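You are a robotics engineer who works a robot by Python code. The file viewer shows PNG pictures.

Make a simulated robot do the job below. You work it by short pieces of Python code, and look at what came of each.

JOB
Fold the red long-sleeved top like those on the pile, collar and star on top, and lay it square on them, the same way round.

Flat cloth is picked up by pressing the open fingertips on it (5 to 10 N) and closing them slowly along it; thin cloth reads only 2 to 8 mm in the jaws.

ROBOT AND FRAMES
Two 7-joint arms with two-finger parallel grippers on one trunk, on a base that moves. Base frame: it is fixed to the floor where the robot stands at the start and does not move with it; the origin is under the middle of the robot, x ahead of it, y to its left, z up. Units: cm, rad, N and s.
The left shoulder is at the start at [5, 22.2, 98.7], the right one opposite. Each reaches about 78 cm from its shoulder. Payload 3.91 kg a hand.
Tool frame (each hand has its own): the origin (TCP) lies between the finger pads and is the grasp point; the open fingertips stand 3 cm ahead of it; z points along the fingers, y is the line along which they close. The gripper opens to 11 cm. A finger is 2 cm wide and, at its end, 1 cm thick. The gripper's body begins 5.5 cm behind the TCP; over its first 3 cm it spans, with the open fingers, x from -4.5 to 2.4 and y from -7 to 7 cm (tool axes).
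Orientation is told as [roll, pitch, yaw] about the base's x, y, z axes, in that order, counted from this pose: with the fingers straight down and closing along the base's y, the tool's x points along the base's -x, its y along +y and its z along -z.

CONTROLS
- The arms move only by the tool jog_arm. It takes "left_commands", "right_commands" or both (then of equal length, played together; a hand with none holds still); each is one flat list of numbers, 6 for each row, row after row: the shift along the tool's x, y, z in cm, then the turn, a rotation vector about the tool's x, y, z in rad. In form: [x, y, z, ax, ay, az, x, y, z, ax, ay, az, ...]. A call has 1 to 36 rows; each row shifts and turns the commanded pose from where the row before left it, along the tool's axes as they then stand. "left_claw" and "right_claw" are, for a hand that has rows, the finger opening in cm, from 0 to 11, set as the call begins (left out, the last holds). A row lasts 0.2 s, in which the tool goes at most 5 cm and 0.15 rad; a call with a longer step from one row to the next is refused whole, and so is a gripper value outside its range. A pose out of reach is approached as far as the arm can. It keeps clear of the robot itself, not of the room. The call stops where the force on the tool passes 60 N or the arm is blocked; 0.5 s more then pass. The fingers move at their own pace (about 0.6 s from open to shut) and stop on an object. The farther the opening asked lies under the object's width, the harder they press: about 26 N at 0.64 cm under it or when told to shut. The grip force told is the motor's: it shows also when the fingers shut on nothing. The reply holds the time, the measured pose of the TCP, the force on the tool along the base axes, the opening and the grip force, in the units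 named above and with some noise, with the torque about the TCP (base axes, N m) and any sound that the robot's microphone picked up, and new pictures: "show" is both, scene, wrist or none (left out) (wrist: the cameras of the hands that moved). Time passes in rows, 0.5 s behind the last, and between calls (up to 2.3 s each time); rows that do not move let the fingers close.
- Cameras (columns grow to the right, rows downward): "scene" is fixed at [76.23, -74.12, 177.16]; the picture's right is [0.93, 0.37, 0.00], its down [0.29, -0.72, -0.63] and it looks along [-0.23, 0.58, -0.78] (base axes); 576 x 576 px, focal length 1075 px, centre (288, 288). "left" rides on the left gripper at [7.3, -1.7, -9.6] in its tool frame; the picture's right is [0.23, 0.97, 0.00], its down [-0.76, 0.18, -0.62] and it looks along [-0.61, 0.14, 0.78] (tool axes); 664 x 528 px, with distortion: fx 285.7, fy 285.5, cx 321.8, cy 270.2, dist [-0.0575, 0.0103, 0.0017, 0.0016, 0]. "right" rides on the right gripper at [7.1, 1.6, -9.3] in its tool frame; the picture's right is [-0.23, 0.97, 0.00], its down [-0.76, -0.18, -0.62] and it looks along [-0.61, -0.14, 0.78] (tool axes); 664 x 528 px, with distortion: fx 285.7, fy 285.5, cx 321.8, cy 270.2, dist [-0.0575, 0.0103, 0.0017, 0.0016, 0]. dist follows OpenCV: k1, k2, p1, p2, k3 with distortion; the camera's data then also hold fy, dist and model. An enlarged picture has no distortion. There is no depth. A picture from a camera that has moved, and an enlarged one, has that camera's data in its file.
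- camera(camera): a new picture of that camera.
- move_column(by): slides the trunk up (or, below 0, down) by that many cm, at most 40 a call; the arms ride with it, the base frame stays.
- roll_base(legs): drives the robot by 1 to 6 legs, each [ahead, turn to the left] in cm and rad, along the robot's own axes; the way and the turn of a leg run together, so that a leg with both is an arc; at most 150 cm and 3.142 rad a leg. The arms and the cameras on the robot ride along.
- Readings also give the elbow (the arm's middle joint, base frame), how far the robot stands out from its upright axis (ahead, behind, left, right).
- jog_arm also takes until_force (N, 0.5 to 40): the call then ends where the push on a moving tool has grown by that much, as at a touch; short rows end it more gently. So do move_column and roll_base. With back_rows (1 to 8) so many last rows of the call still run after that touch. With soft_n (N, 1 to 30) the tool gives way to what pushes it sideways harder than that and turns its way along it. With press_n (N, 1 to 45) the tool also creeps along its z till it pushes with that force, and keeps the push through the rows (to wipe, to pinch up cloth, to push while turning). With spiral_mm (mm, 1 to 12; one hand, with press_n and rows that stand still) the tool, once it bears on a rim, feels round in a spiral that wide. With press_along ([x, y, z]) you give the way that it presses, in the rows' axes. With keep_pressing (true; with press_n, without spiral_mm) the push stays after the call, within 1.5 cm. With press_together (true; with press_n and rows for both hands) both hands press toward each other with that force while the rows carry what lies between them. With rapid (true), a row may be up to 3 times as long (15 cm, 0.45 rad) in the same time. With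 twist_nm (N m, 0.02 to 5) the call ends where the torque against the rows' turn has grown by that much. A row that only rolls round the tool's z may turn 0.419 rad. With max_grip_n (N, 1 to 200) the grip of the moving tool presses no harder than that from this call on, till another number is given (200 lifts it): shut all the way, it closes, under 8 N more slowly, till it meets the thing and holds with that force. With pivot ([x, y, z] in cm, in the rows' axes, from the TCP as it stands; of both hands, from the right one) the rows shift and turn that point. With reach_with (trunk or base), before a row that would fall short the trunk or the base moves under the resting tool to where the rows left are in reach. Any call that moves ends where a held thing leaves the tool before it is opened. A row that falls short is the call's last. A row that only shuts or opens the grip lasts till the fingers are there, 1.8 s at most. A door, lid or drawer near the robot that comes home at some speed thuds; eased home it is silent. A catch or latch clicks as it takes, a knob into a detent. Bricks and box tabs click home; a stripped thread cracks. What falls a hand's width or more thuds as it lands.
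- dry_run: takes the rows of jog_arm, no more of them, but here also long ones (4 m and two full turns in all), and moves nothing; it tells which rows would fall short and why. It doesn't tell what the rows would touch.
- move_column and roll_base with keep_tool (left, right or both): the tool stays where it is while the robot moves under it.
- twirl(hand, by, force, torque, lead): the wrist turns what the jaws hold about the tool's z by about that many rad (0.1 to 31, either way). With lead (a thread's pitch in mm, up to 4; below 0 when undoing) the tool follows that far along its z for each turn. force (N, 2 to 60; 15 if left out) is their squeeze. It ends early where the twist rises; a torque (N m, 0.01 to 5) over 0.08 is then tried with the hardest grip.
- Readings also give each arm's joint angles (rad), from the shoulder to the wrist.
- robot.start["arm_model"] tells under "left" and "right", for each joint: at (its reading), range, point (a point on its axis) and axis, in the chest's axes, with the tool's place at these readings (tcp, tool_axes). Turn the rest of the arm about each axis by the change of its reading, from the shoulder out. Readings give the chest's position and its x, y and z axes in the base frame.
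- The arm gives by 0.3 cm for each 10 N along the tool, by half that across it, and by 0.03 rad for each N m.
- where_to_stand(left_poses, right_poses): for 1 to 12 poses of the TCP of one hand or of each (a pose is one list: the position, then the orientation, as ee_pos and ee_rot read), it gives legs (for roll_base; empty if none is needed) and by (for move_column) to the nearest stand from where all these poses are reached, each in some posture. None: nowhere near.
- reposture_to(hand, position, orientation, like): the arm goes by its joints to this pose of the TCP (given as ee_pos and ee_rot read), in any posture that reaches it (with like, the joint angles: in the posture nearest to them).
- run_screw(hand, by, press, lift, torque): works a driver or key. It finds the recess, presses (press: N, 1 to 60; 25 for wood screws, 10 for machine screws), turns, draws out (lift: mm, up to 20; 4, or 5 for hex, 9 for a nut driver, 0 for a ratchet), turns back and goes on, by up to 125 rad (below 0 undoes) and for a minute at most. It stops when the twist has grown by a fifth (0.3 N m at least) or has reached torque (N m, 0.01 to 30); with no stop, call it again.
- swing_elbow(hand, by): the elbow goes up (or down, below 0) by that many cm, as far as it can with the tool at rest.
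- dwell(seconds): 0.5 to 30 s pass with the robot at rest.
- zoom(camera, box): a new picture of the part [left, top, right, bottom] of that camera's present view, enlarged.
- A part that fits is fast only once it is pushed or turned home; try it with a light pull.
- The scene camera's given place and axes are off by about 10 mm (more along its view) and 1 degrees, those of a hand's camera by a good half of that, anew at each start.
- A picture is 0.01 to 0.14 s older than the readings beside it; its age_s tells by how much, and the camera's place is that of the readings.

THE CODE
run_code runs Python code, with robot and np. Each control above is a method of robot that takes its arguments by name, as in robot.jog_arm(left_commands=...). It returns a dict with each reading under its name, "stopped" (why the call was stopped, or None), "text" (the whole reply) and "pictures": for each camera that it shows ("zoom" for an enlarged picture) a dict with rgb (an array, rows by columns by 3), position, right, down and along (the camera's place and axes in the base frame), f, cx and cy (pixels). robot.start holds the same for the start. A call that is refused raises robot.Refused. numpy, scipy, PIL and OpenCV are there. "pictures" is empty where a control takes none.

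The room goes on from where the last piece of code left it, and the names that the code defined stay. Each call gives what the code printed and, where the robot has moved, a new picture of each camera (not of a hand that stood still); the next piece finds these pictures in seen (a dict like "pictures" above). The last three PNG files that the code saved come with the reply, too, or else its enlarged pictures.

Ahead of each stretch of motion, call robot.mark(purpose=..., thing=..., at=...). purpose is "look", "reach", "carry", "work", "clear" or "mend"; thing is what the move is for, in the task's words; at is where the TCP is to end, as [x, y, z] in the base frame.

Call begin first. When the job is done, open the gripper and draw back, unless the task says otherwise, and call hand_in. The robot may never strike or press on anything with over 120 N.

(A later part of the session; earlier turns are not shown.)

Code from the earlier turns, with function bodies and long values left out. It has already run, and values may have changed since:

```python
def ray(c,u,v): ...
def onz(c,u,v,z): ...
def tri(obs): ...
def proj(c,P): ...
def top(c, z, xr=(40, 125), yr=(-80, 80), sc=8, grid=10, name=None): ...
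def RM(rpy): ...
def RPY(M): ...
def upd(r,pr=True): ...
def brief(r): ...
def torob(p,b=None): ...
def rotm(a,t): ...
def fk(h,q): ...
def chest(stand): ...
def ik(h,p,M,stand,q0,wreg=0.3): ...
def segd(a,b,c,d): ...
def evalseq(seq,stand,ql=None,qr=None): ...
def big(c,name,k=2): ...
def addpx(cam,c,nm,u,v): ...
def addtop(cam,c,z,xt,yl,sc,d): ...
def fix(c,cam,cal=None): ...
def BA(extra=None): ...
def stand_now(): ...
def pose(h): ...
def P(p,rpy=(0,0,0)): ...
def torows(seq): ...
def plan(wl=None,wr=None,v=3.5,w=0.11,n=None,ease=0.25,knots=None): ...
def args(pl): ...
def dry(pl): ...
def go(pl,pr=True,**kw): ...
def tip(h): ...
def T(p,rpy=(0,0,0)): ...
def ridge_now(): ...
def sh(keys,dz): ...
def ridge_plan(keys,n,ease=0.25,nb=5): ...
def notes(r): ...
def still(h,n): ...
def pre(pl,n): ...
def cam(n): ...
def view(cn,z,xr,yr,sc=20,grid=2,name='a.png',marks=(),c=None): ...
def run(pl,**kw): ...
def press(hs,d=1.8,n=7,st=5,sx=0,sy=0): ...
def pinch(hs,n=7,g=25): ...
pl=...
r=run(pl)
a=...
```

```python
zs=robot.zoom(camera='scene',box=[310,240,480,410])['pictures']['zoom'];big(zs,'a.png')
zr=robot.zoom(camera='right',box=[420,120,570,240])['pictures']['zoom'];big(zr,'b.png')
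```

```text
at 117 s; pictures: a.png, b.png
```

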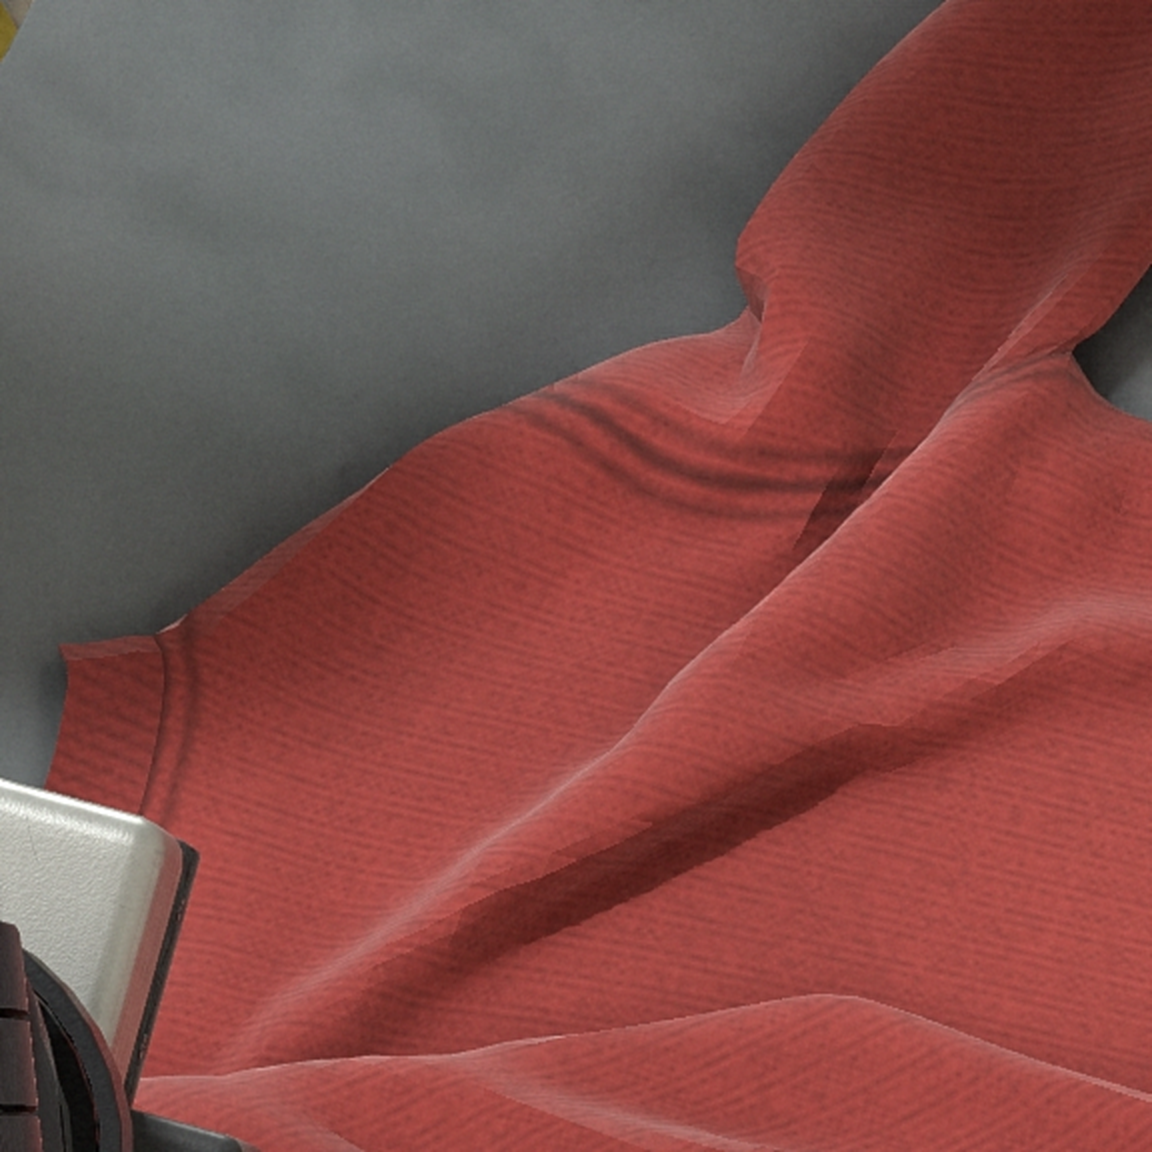

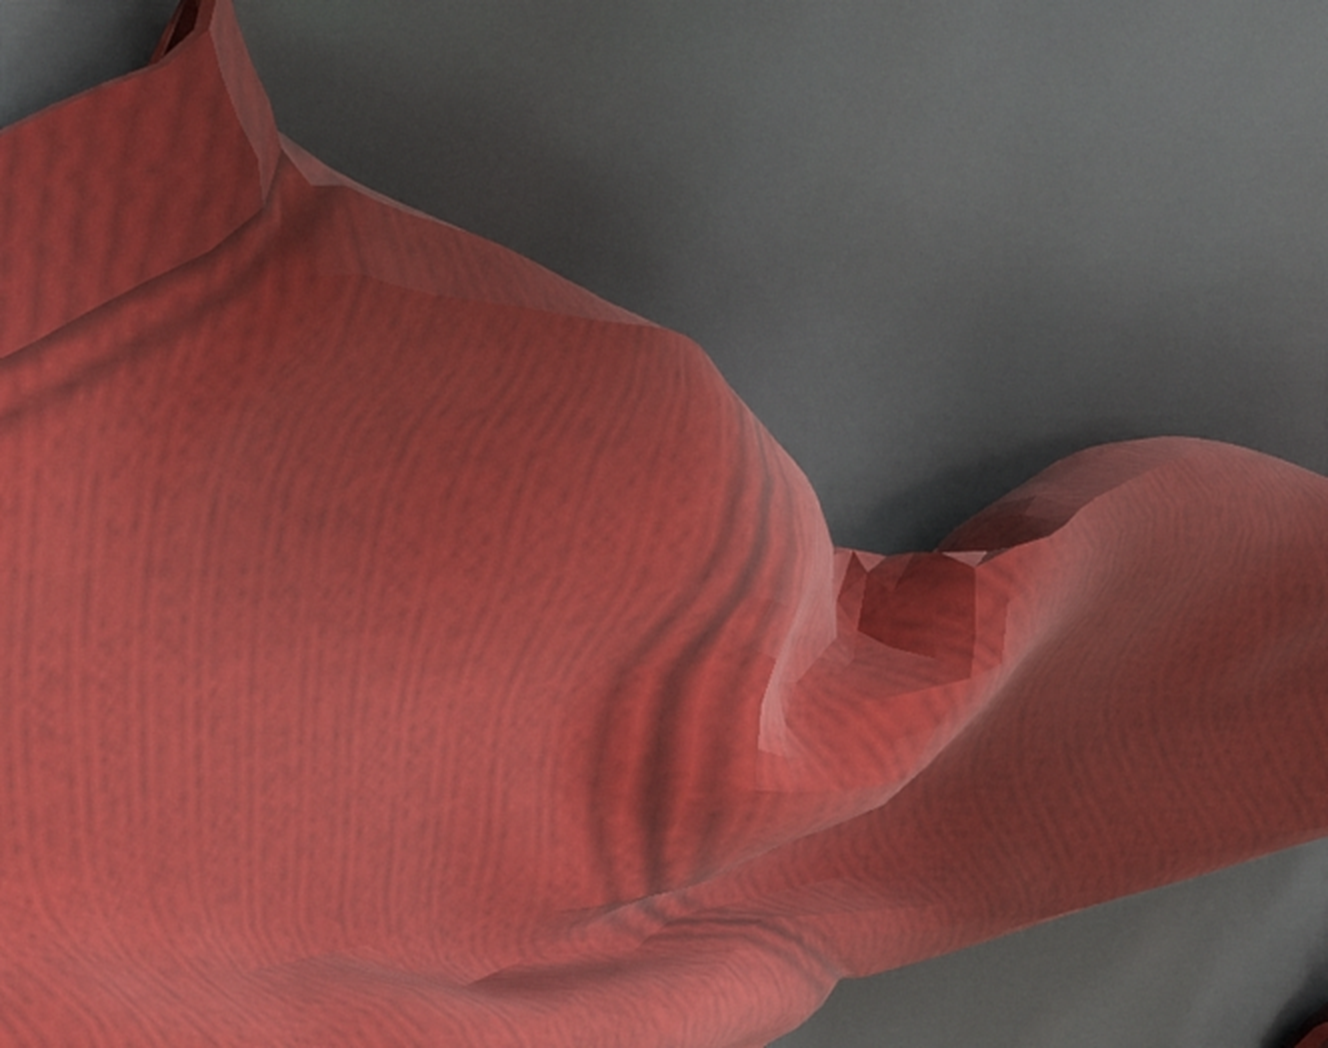

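```python
robot.mark(purpose='reach',thing='second side of the top (sleeve root and hem corner)',at=[84,4.5,86])
pl=pre(plan([T([69,23.5,85],[0,0,1.2]),T([77,14,89],[0,0,0.6]),T([84,4.8,83.5],[0,0,0.06])],
            [T([55.8,-17.5,84.5],[0.48,0,0.05]),T([59,-5,89],[0.22,0,0.05]),T([62.4,7.5,84],[0,0,0.05])],ease=0.2),3)
r=run(pl,left_claw=4.5,right_claw=4.5)
if r:
    view('left',78.6,(72,94),(-18,16),sc=28,grid=2,name='a.png');view('right',79,(48,72),(-20,22),sc=26,grid=2,name='b.png');view('scene',79,(46,86),(-22,28),sc=22,grid=5,name='c.png')
```

```text
left [84.05  4.91 86.64] [-0.005  0.003  0.061] F [-0.2, 0.7, 0.8] gap 4.45 gf 0.1 q [ 1.74  0.37 -1.87  1.38 -1.36  1.36 -1.84] el [73.1, 31.2, 111.0]
right [62.29  7.5  87.07] [ 0.003 -0.003  0.051] F [0.6, -0.1, -0.6] gap 4.5 gf 0.1 q [ 1.91  0.03 -1.87  1.92 -1.34  1.19 -1.67] el [58.9, -19.5, 116.1]
base [32.97, 10.48, -0.274] chest [32.71, 10.13, 106.78] t 121.0
[]
at 121 s; pictures: scene, right, left, a.png, b.png, c.png
```

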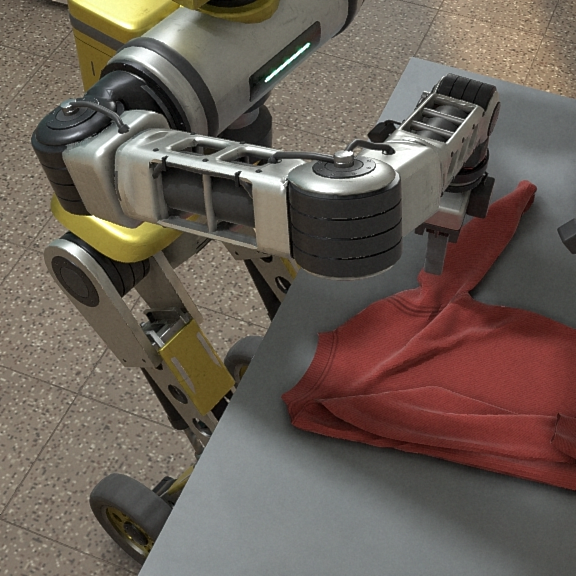

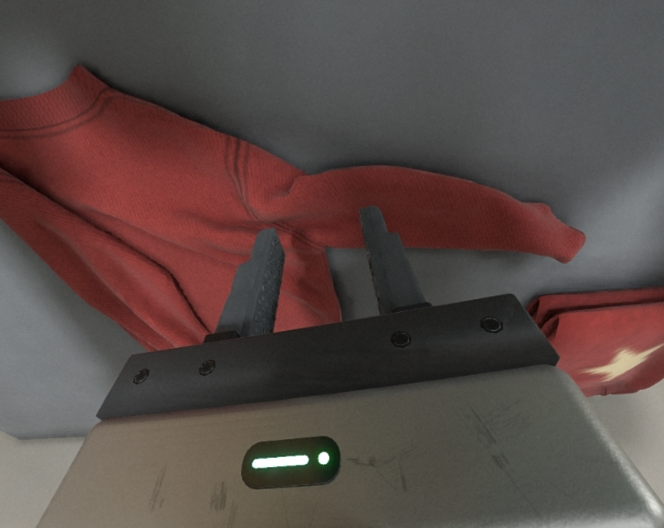

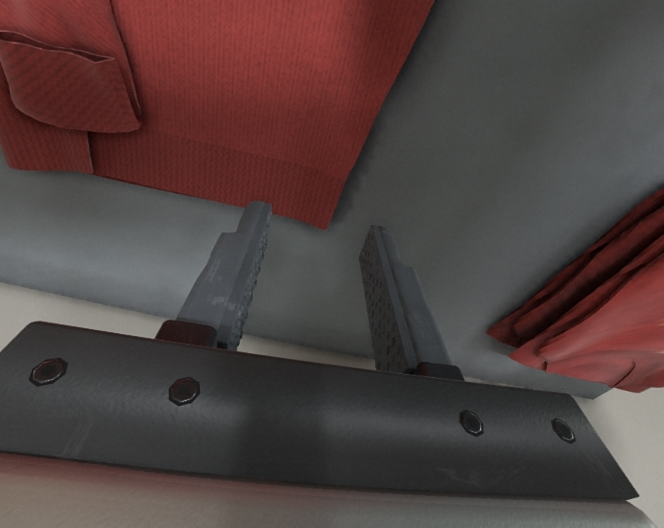

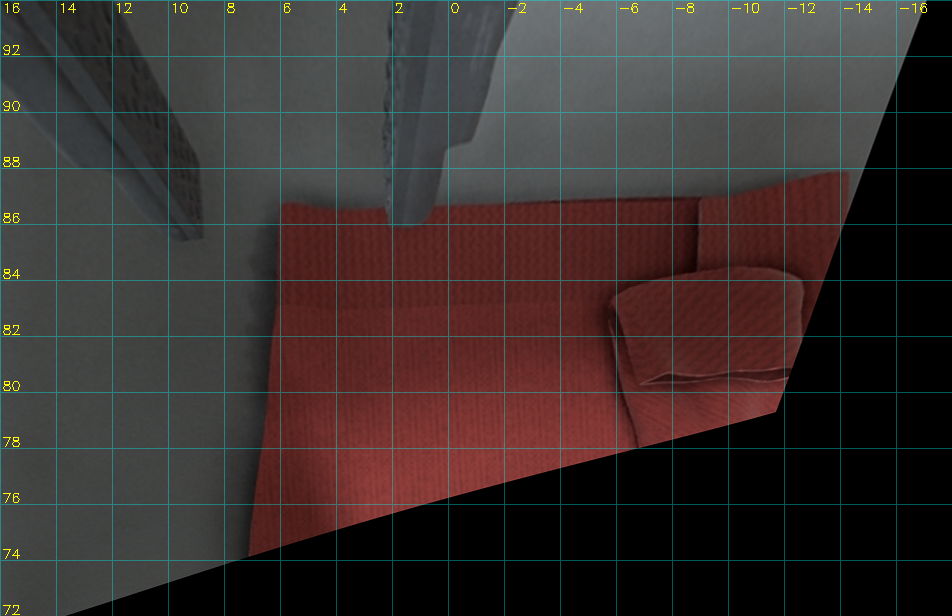

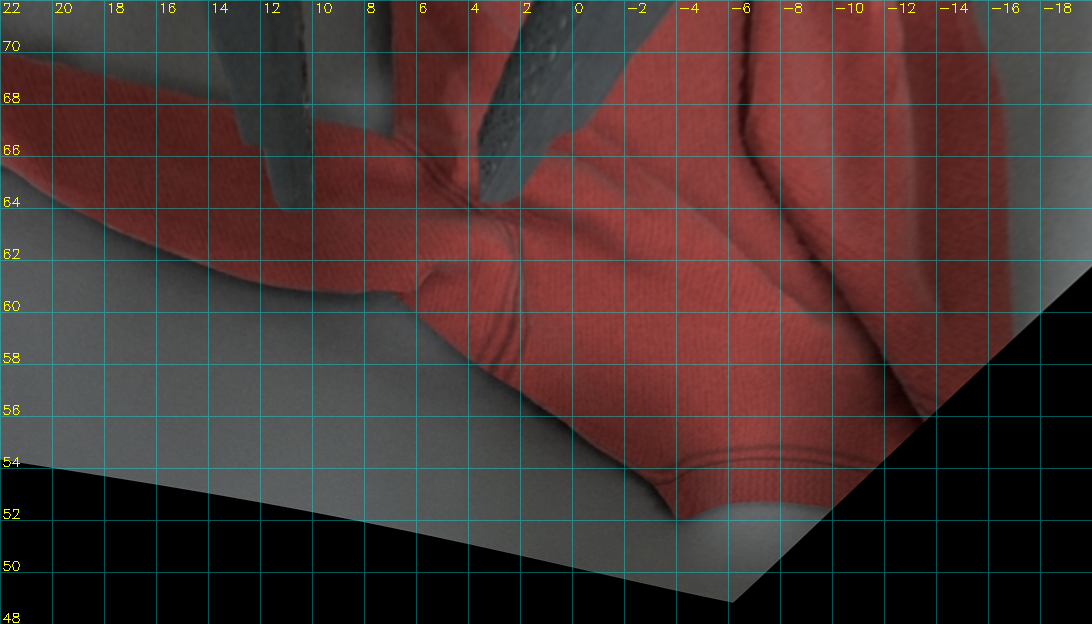

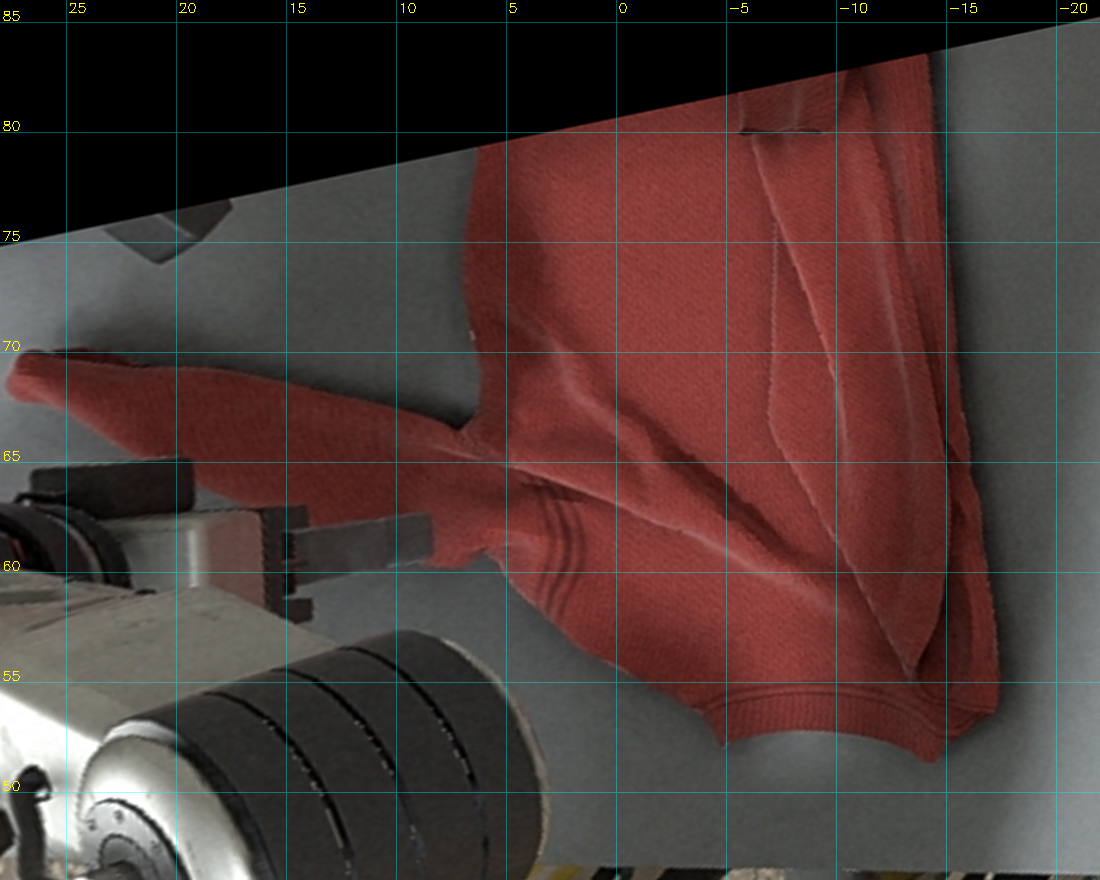

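```python
robot.mark(purpose='reach',thing='second side of the top (sleeve root and hem corner)',at=[84,4.95,81.2])
r=run(plan([T([84,4.95,78.9],[0,0,0.03])],[T([62.6,7.8,79.2],[0,0,0.05])],n=6),pr=False,left_claw=2.9)
f=press(['left','right'],d=0.5,st=4)
if f>4:
    pinch(['left','right'])
    a=robot.zoom(camera='left',box=[200,100,440,300]);b=robot.zoom(camera='right',box=[160,100,460,320])
    view('scene',79,(46,86),(-22,28),sc=22,grid=5,name='c.png')
```

```text
[]
left pressed [83.98, 4.88, 81.26] [-1.3, 0.6, 5.3] None
right pressed [62.56, 7.8, 81.42] [-0.8, -0.7, 6.7] None
left [84.01  4.83 81.26] [-0.005 -0.005  0.033] F [-1.7, -0.4, 7.2] gap 0.25 gf 25.8 q [ 1.66  0.35 -1.94  1.36 -1.41  1.26 -1.86] el [73.4, 30.41, 108.6]
right [62.6   7.85 81.43] [0.003 0.004 0.054] F [-0.9, -0.1, 6.8] gap 0.63 gf 20.0 q [ 1.81 -0.03 -1.98  1.87 -1.44  1.1  -1.65] el [60.1, -18.0, 113.1]
base [32.97, 10.48, -0.274] chest [32.64, 10.12, 106.73] t 126.7
at 127 s; pictures: scene, right, left, c.png
```

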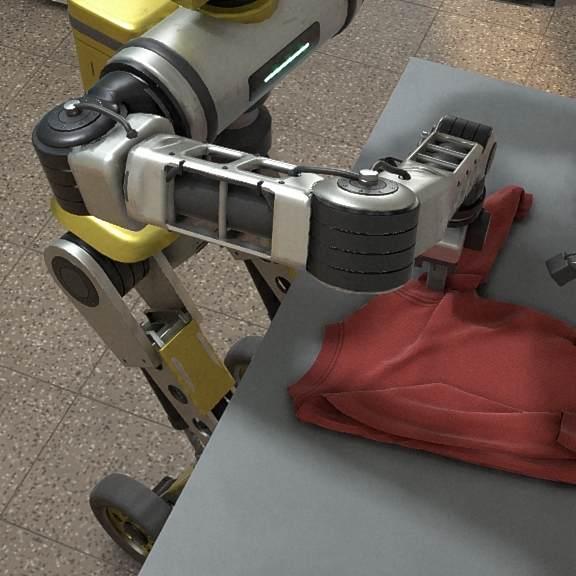

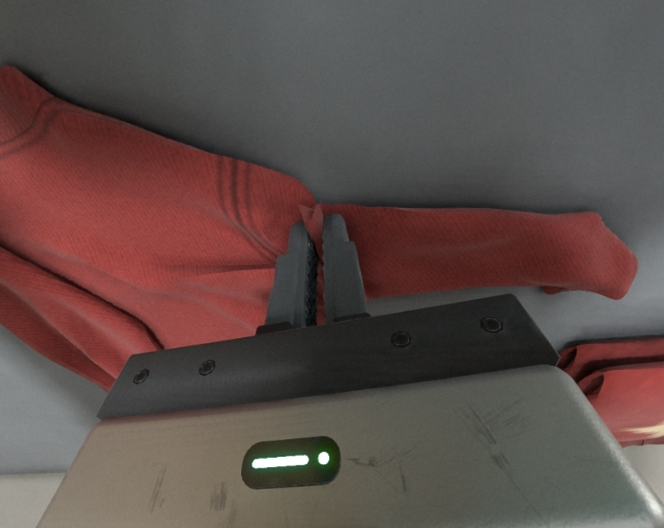

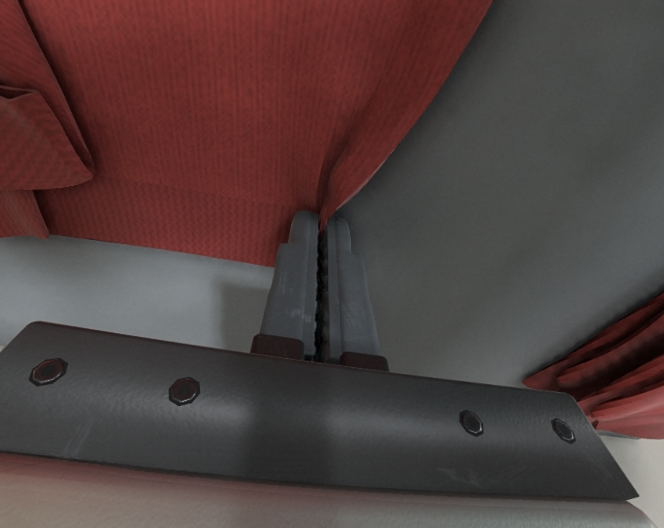

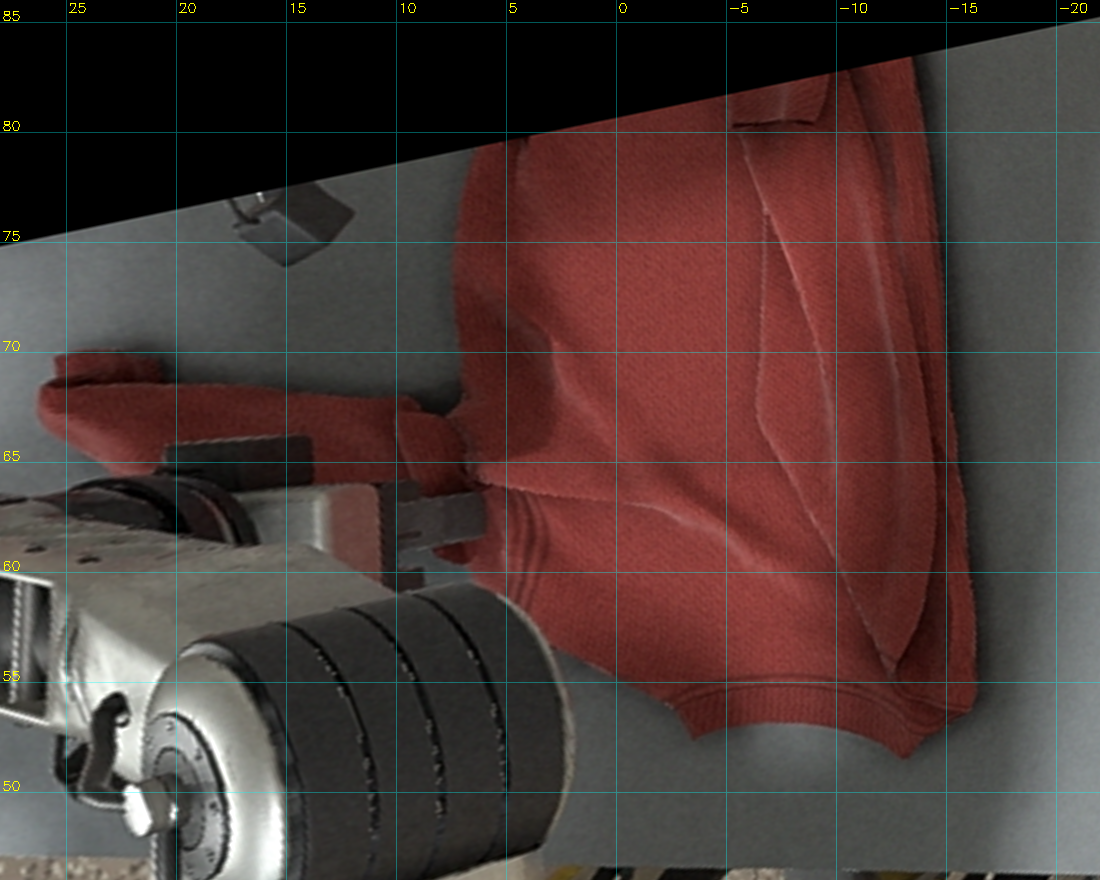

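```python
robot.mark(purpose='work',thing='second side of the top (smooth it, then fold)',at=[60,8,84.5])
r=run(plan([T([84,5.2,81],[0,0,0.03])],[T([60.2,8.2,81.5],[0,0,0.05])],n=6))
a=robot.zoom(camera='left',box=[200,100,440,300])['pictures']['zoom'];big(a,'a.png',1)
view('right',79,(46,72),(-20,22),sc=26,grid=2,name='b.png');view('scene',79,(46,86),(-22,28),sc=22,grid=5,name='c.png');
```

```text
left [83.98  5.25 83.79] [0.01  0.002 0.031] F [-0.3, 0.6, -0.3] gap 0.25 gf 25.8 q [ 1.71  0.36 -1.92  1.38 -1.38  1.32 -1.86] el [73.3, 30.9, 109.9]
right [60.13  8.14 84.26] [-0.009  0.     0.054] F [1.2, 0.4, -1.8] gap 0.62 gf 19.0 q [ 1.88 -0.02 -1.92  1.97 -1.4   1.14 -1.57] el [59.5, -18.0, 115.1]
base [32.97, 10.48, -0.274] chest [32.71, 10.12, 106.73] t 128.4
[]
at 128 s; pictures: scene, right, left, a.png, b.png, c.png
```

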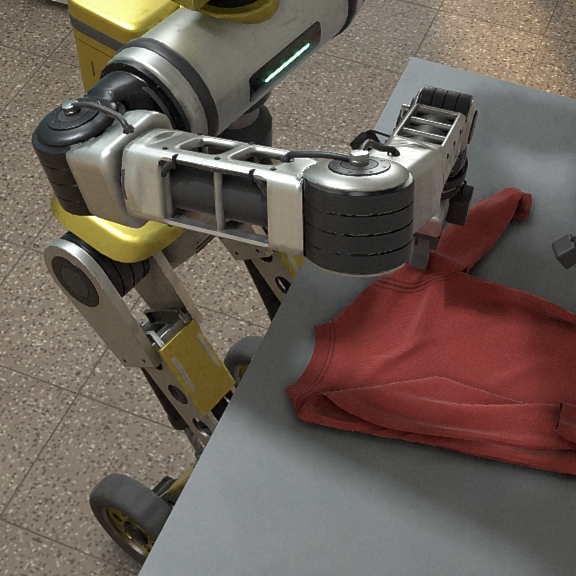

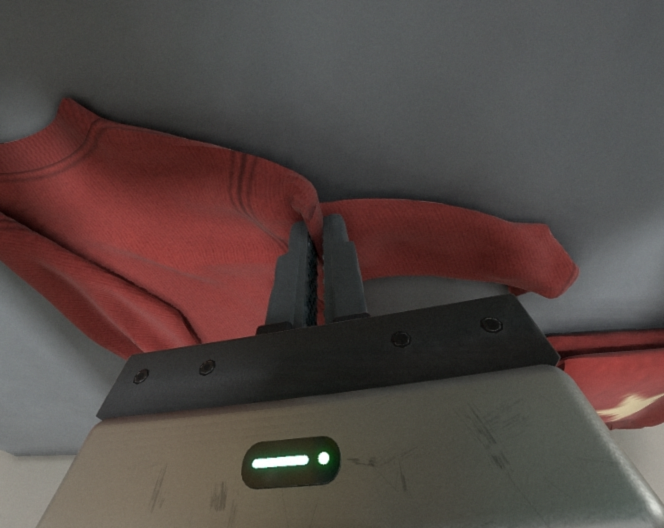

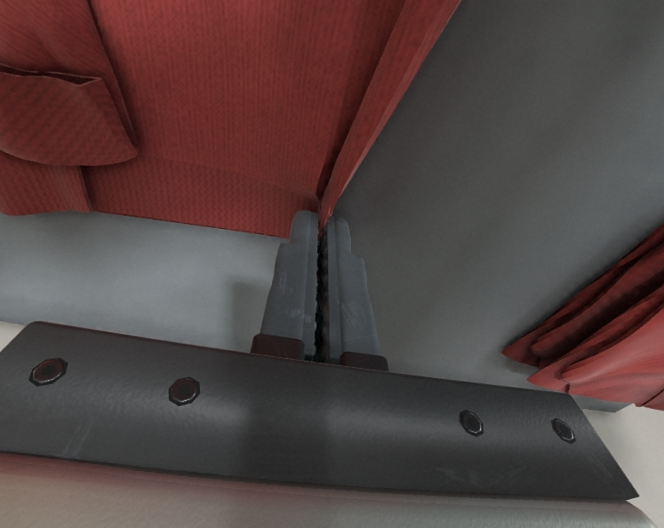

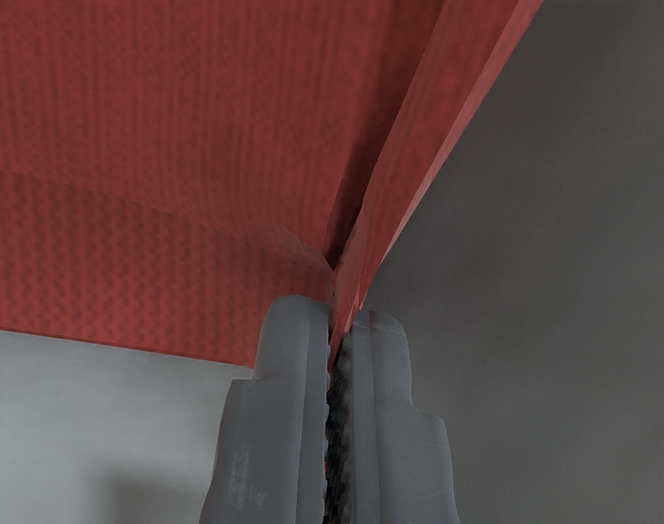

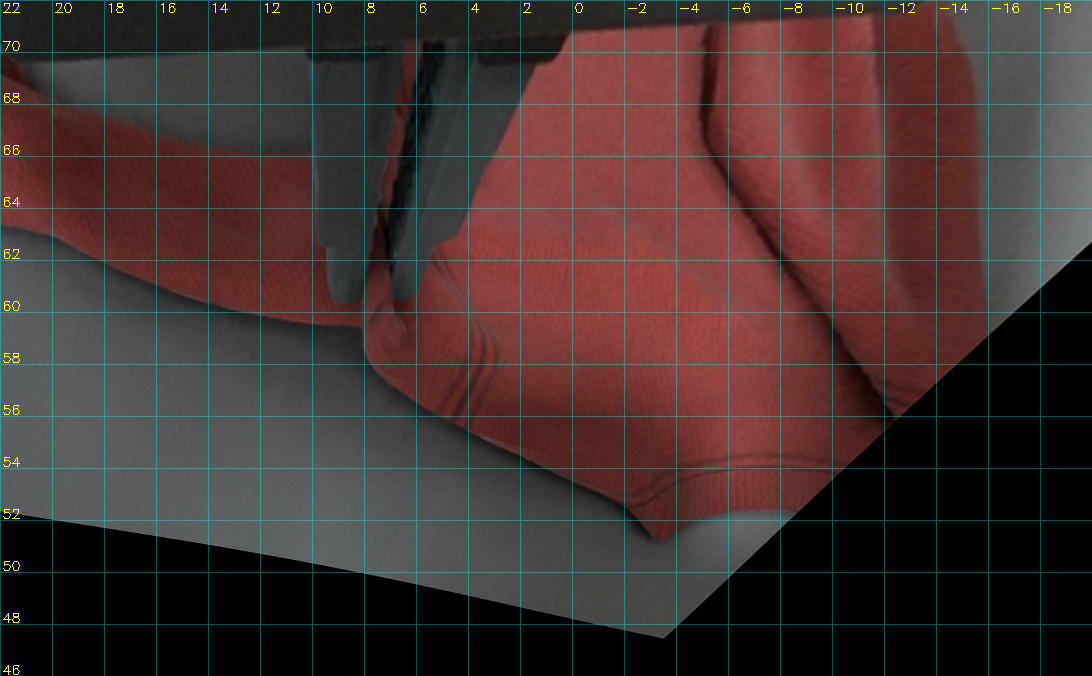

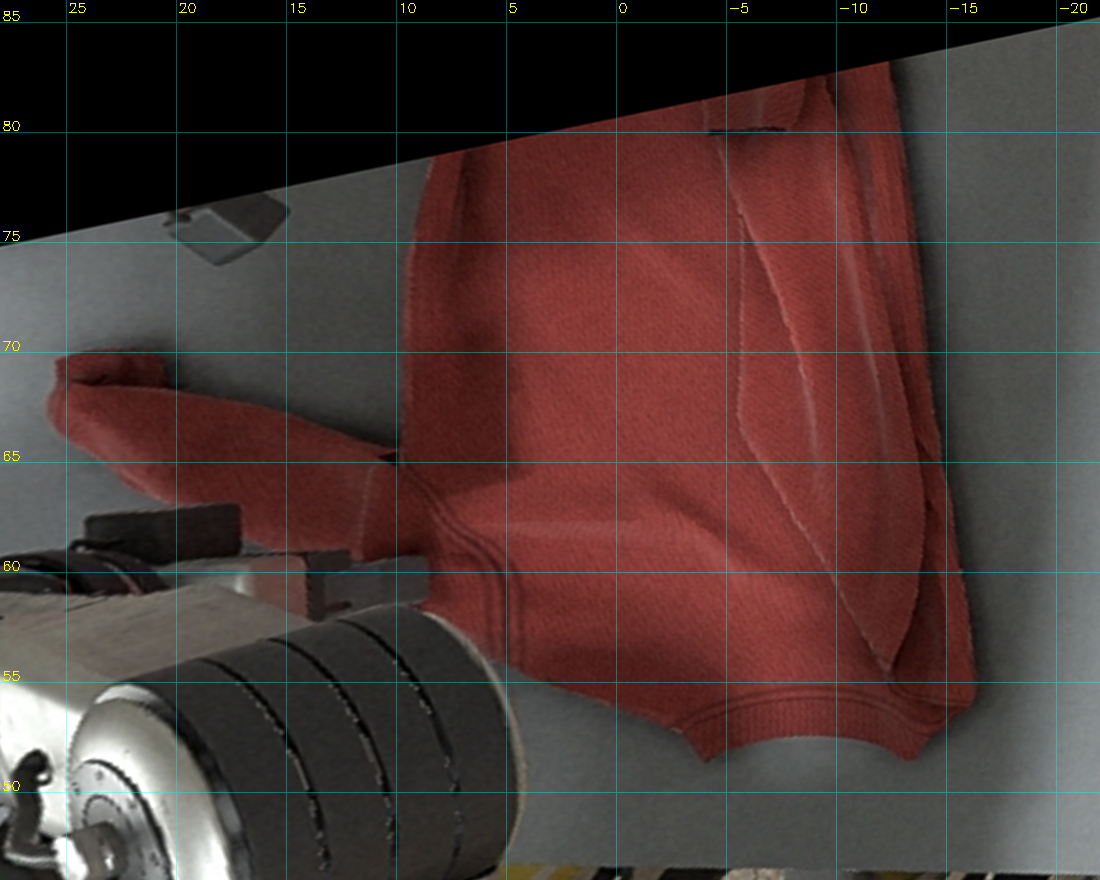

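```python
robot.mark(purpose='work',thing='second side of the top (fold it in)',at=[61.7,-5.7,83])
pl=plan([T([84.1,4.2,81.3],[0.12,0,0.06]),T([84.3,3,81.3],[0.28,0,0.1]),T([84.4,1.9,80.6],[0.42,0,0.12]),T([84.5,1.2,79.7],[0.5,0,0.12])],
        [T([60.5,5.3,83.8],[0.1,0,0.08]),T([61,1.7,84.5],[0.22,0,0.1]),T([61.4,-2.3,83],[0.36,0,0.12]),T([61.7,-4.5,80.3],[0.45,0,0.12])],v=1.5)
r=run(pl)
view('right',79,(46,72),(-20,22),sc=26,grid=2,name='b.png');view('scene',79,(46,86),(-22,28),sc=22,grid=5,name='c.png');view('left',79,(70,94),(-18,16),sc=28,grid=2,name='a.png');
```

```text
left [84.69 -0.22 82.32] [0.496 0.003 0.115] F [0.4, -0.3, 2.3] gap 0.24 gf 25.9 q [ 1.52 -0.3  -2.07  0.4  -1.38  1.78 -2.09] el [67.6, 12.5, 104.6]
right [61.83 -5.83 82.92] [ 0.452 -0.002  0.115] F [-0.6, -0.1, 0.8] gap 0.61 gf 18.9 q [ 1.67  0.77 -1.94  2.12 -1.35  0.92 -2.33] el [48.0, -37.4, 108.4]
base [32.97, 10.48, -0.274] chest [32.71, 10.13, 106.83] t 132.0
[]
at 133 s; pictures: scene, right, left, b.png, c.png, a.png
```

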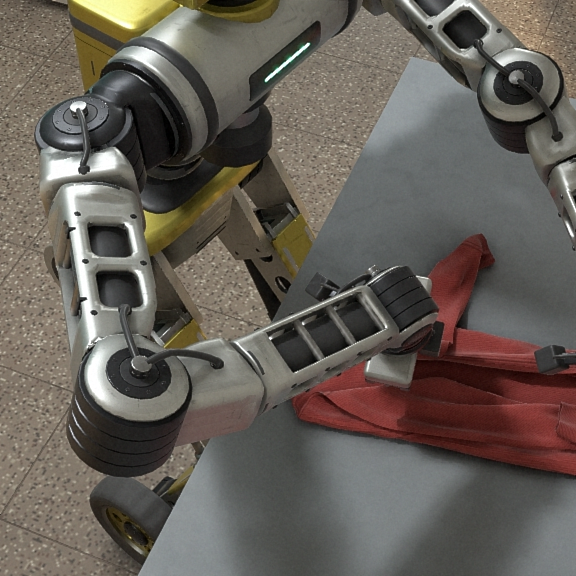

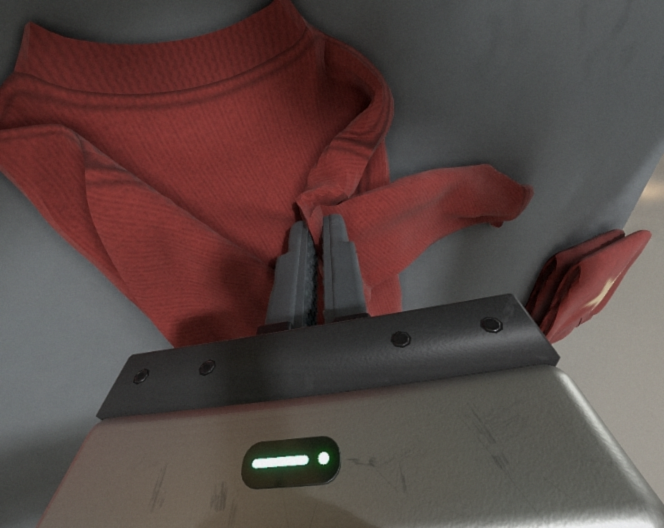

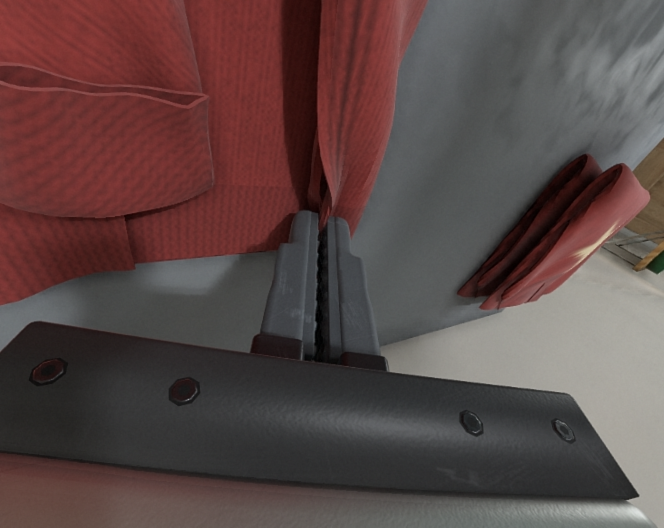

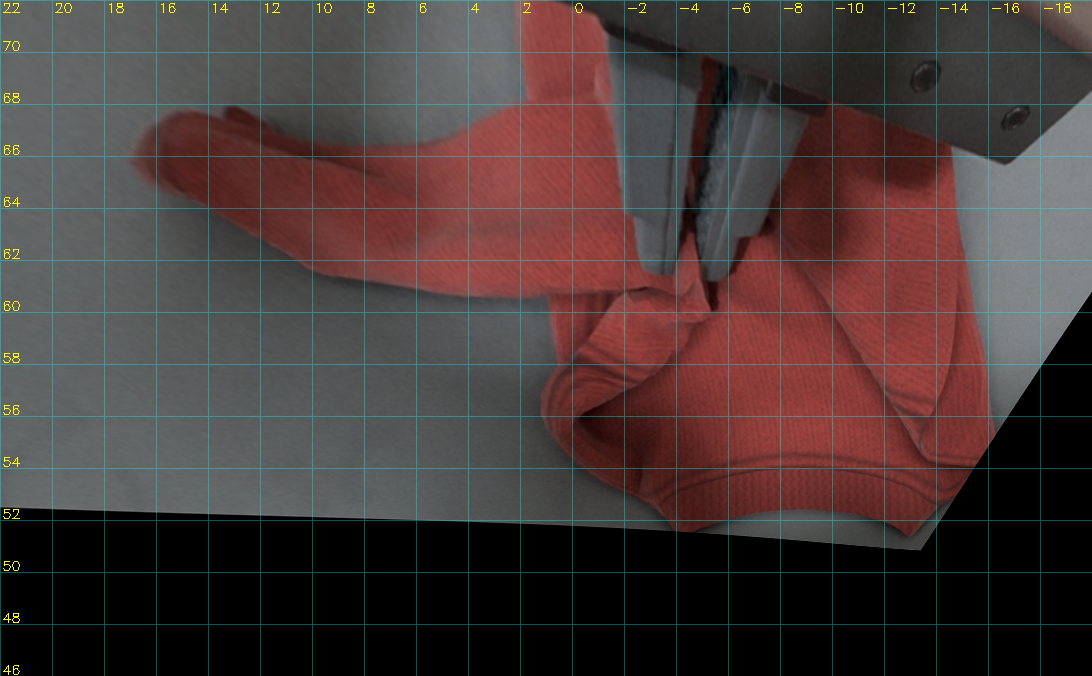

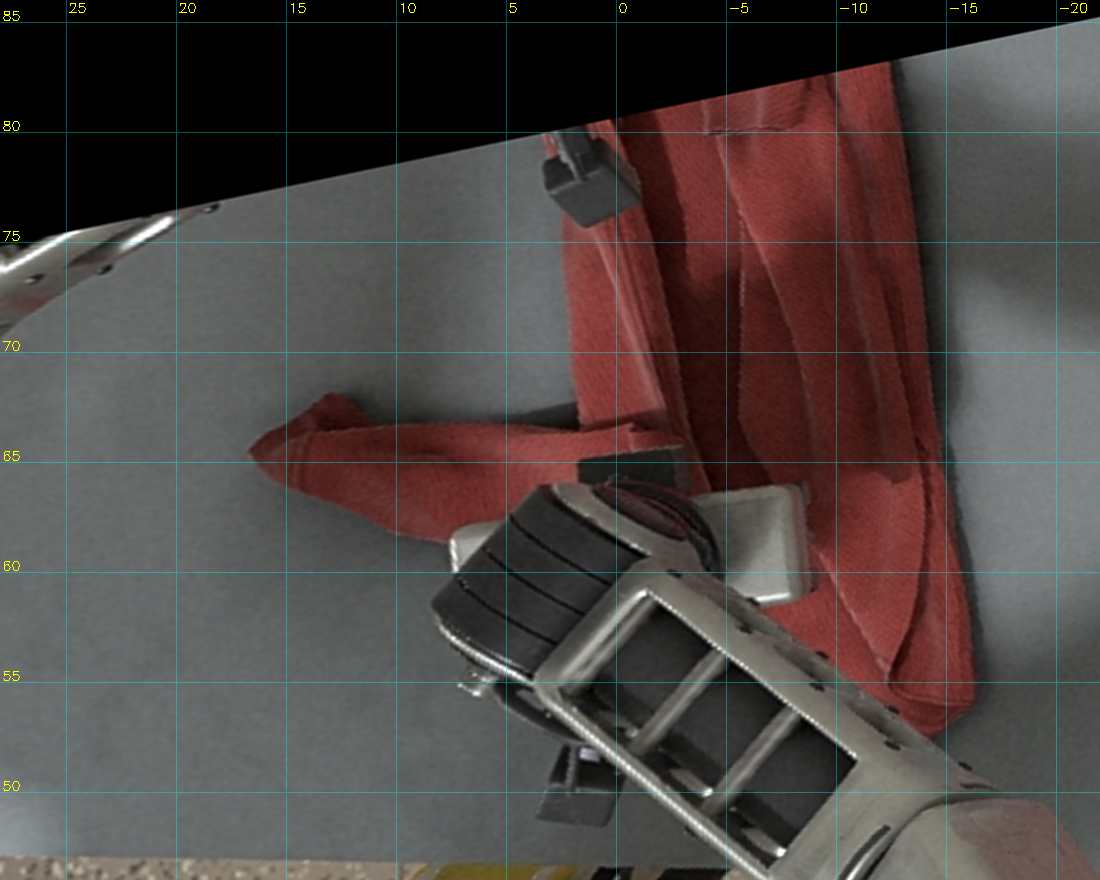

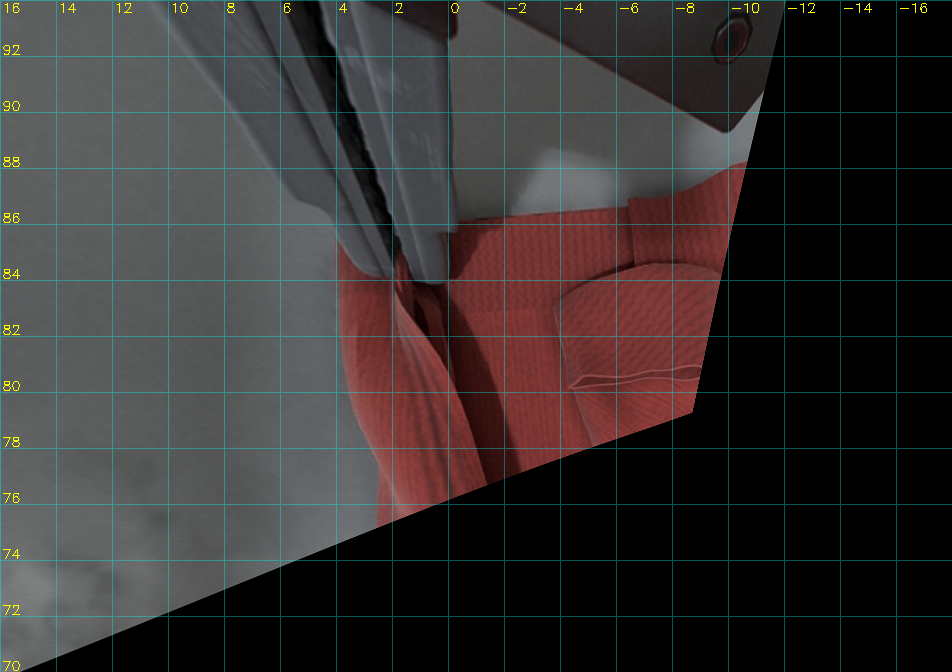

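```python
robot.mark(purpose='reach',thing='second sleeve',at=[65.5,14,85])
pl=pre(plan([T([84.5,-0.3,83.5],[0.45,0,0.15]),T([77,7,89],[0.2,0,0.8]),T([67,13,86.5],[0.02,0,1.42]),T([65.6,14,83],[0,0,1.5])],ease=0.2,w=0.125),2)
r=run(pl,left_claw=2.8)
if r:
    view('left',79,(56,76),(2,26),sc=30,grid=2,name='a.png');view('scene',79,(46,86),(-22,28),sc=22,grid=5,name='c.png');
```

```text
left [65.54 13.96 85.98] [ 0.    -0.002  1.498] F [1.3, 0.5, 1.9] gap 2.84 gf 0.0 q [ 1.99  0.67 -2.08  2.31 -1.48  1.18  0.18] el [70.1, 40.3, 115.7]
right [61.83 -5.83 82.92] [ 0.452 -0.002  0.115] F [-0.7, 0.1, 0.2] gap 0.61 gf 18.4 q [ 1.68  0.77 -1.94  2.12 -1.35  0.93 -2.33] el [48.0, -37.4, 108.4]
base [32.97, 10.48, -0.274] chest [32.72, 10.12, 106.7] t 137.2
[]
at 137 s; pictures: scene, left, a.png, c.png
```

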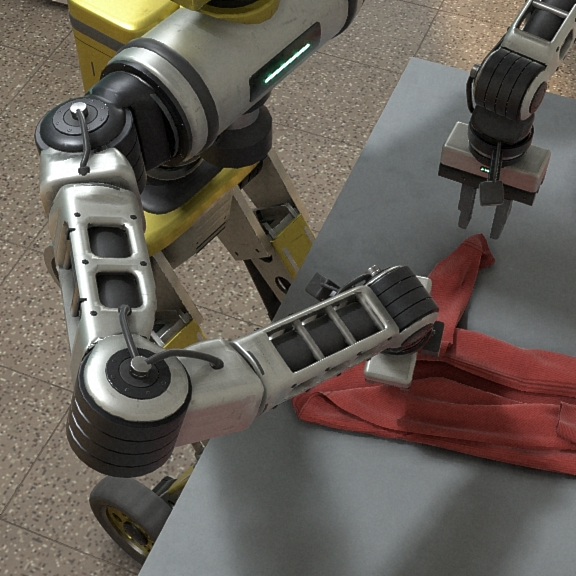

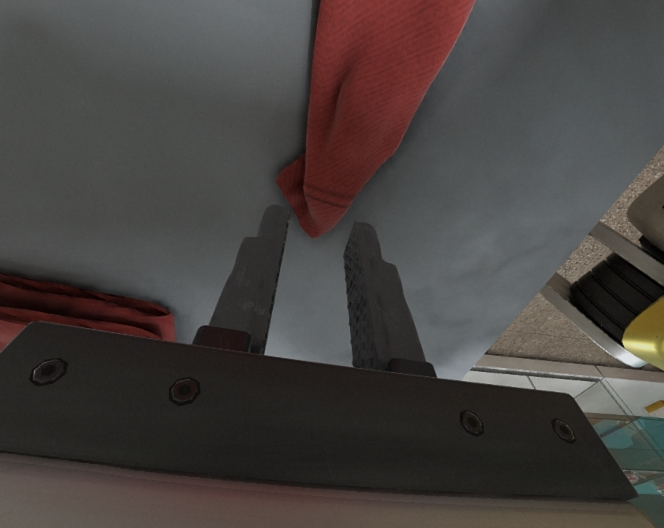

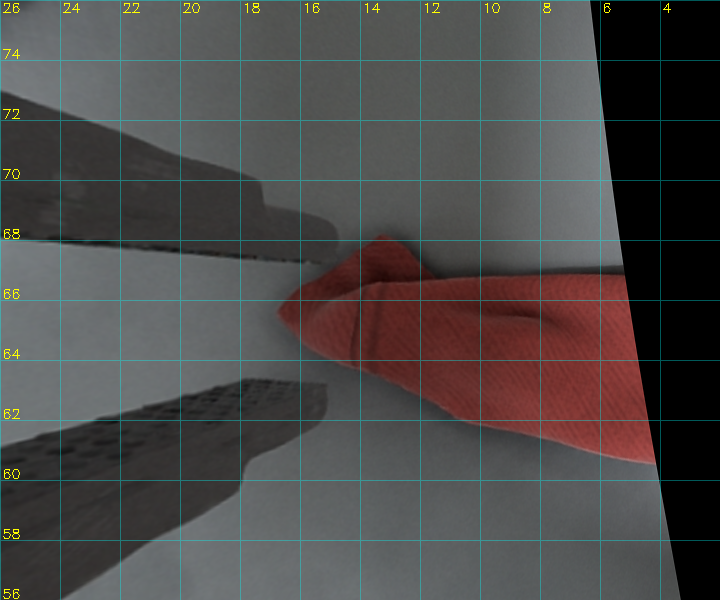

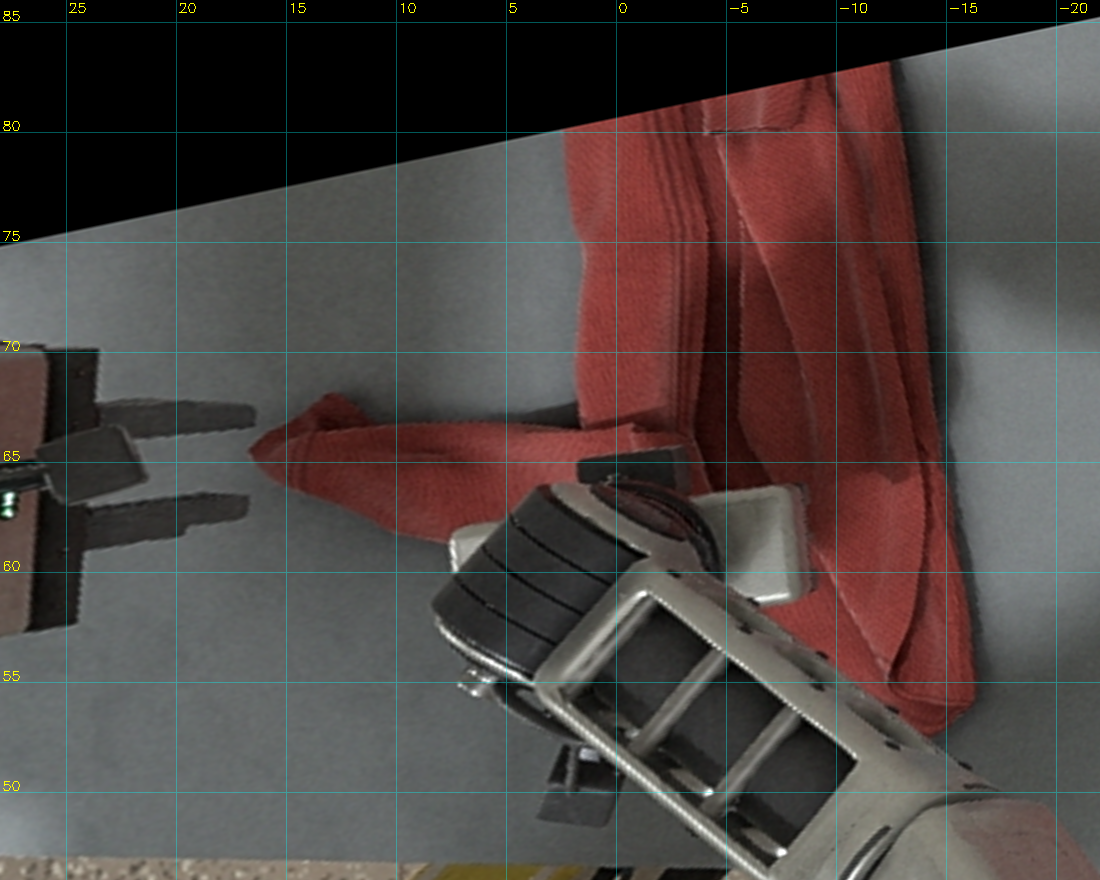

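```python
robot.mark(purpose='reach',thing='cuff of the second sleeve',at=[65.7,13.8,81.3])
r=run(plan([T([65.7,13.8,78.9],[0,0,1.5])],n=5),pr=False,left_claw=5.6)
f=press('left',d=0.5,st=4,n=6.5)
if f>4: pinch(['left'],n=6.5);a=robot.zoom(camera='left',box=[180,20,480,300])
```

```text
[]
left pressed [65.75, 13.76, 81.07] [-0.7, -0.5, 1.6] None
left more [65.76, 13.75, 81.02] [-0.3, 0.5, 4.6]
left [65.74 13.78 81.02] [0.002 0.002 1.504] F [-0.6, 0.1, 6.2] gap 0.41 gf 24.6 q [ 1.87  0.62 -2.16  2.27 -1.64  1.1   0.23] el [71.4, 38.9, 113.2]
right [61.82 -5.83 82.93] [ 0.452 -0.002  0.115] F [-0.7, 0.4, 0.6] gap 0.61 gf 18.3 q [ 1.68  0.77 -1.94  2.12 -1.35  0.93 -2.33] el [48.0, -37.4, 108.4]
base [32.97, 10.48, -0.274] chest [32.7, 10.12, 106.74] t 143.5
at 144 s; pictures: scene, left, 198_zoom.png
```

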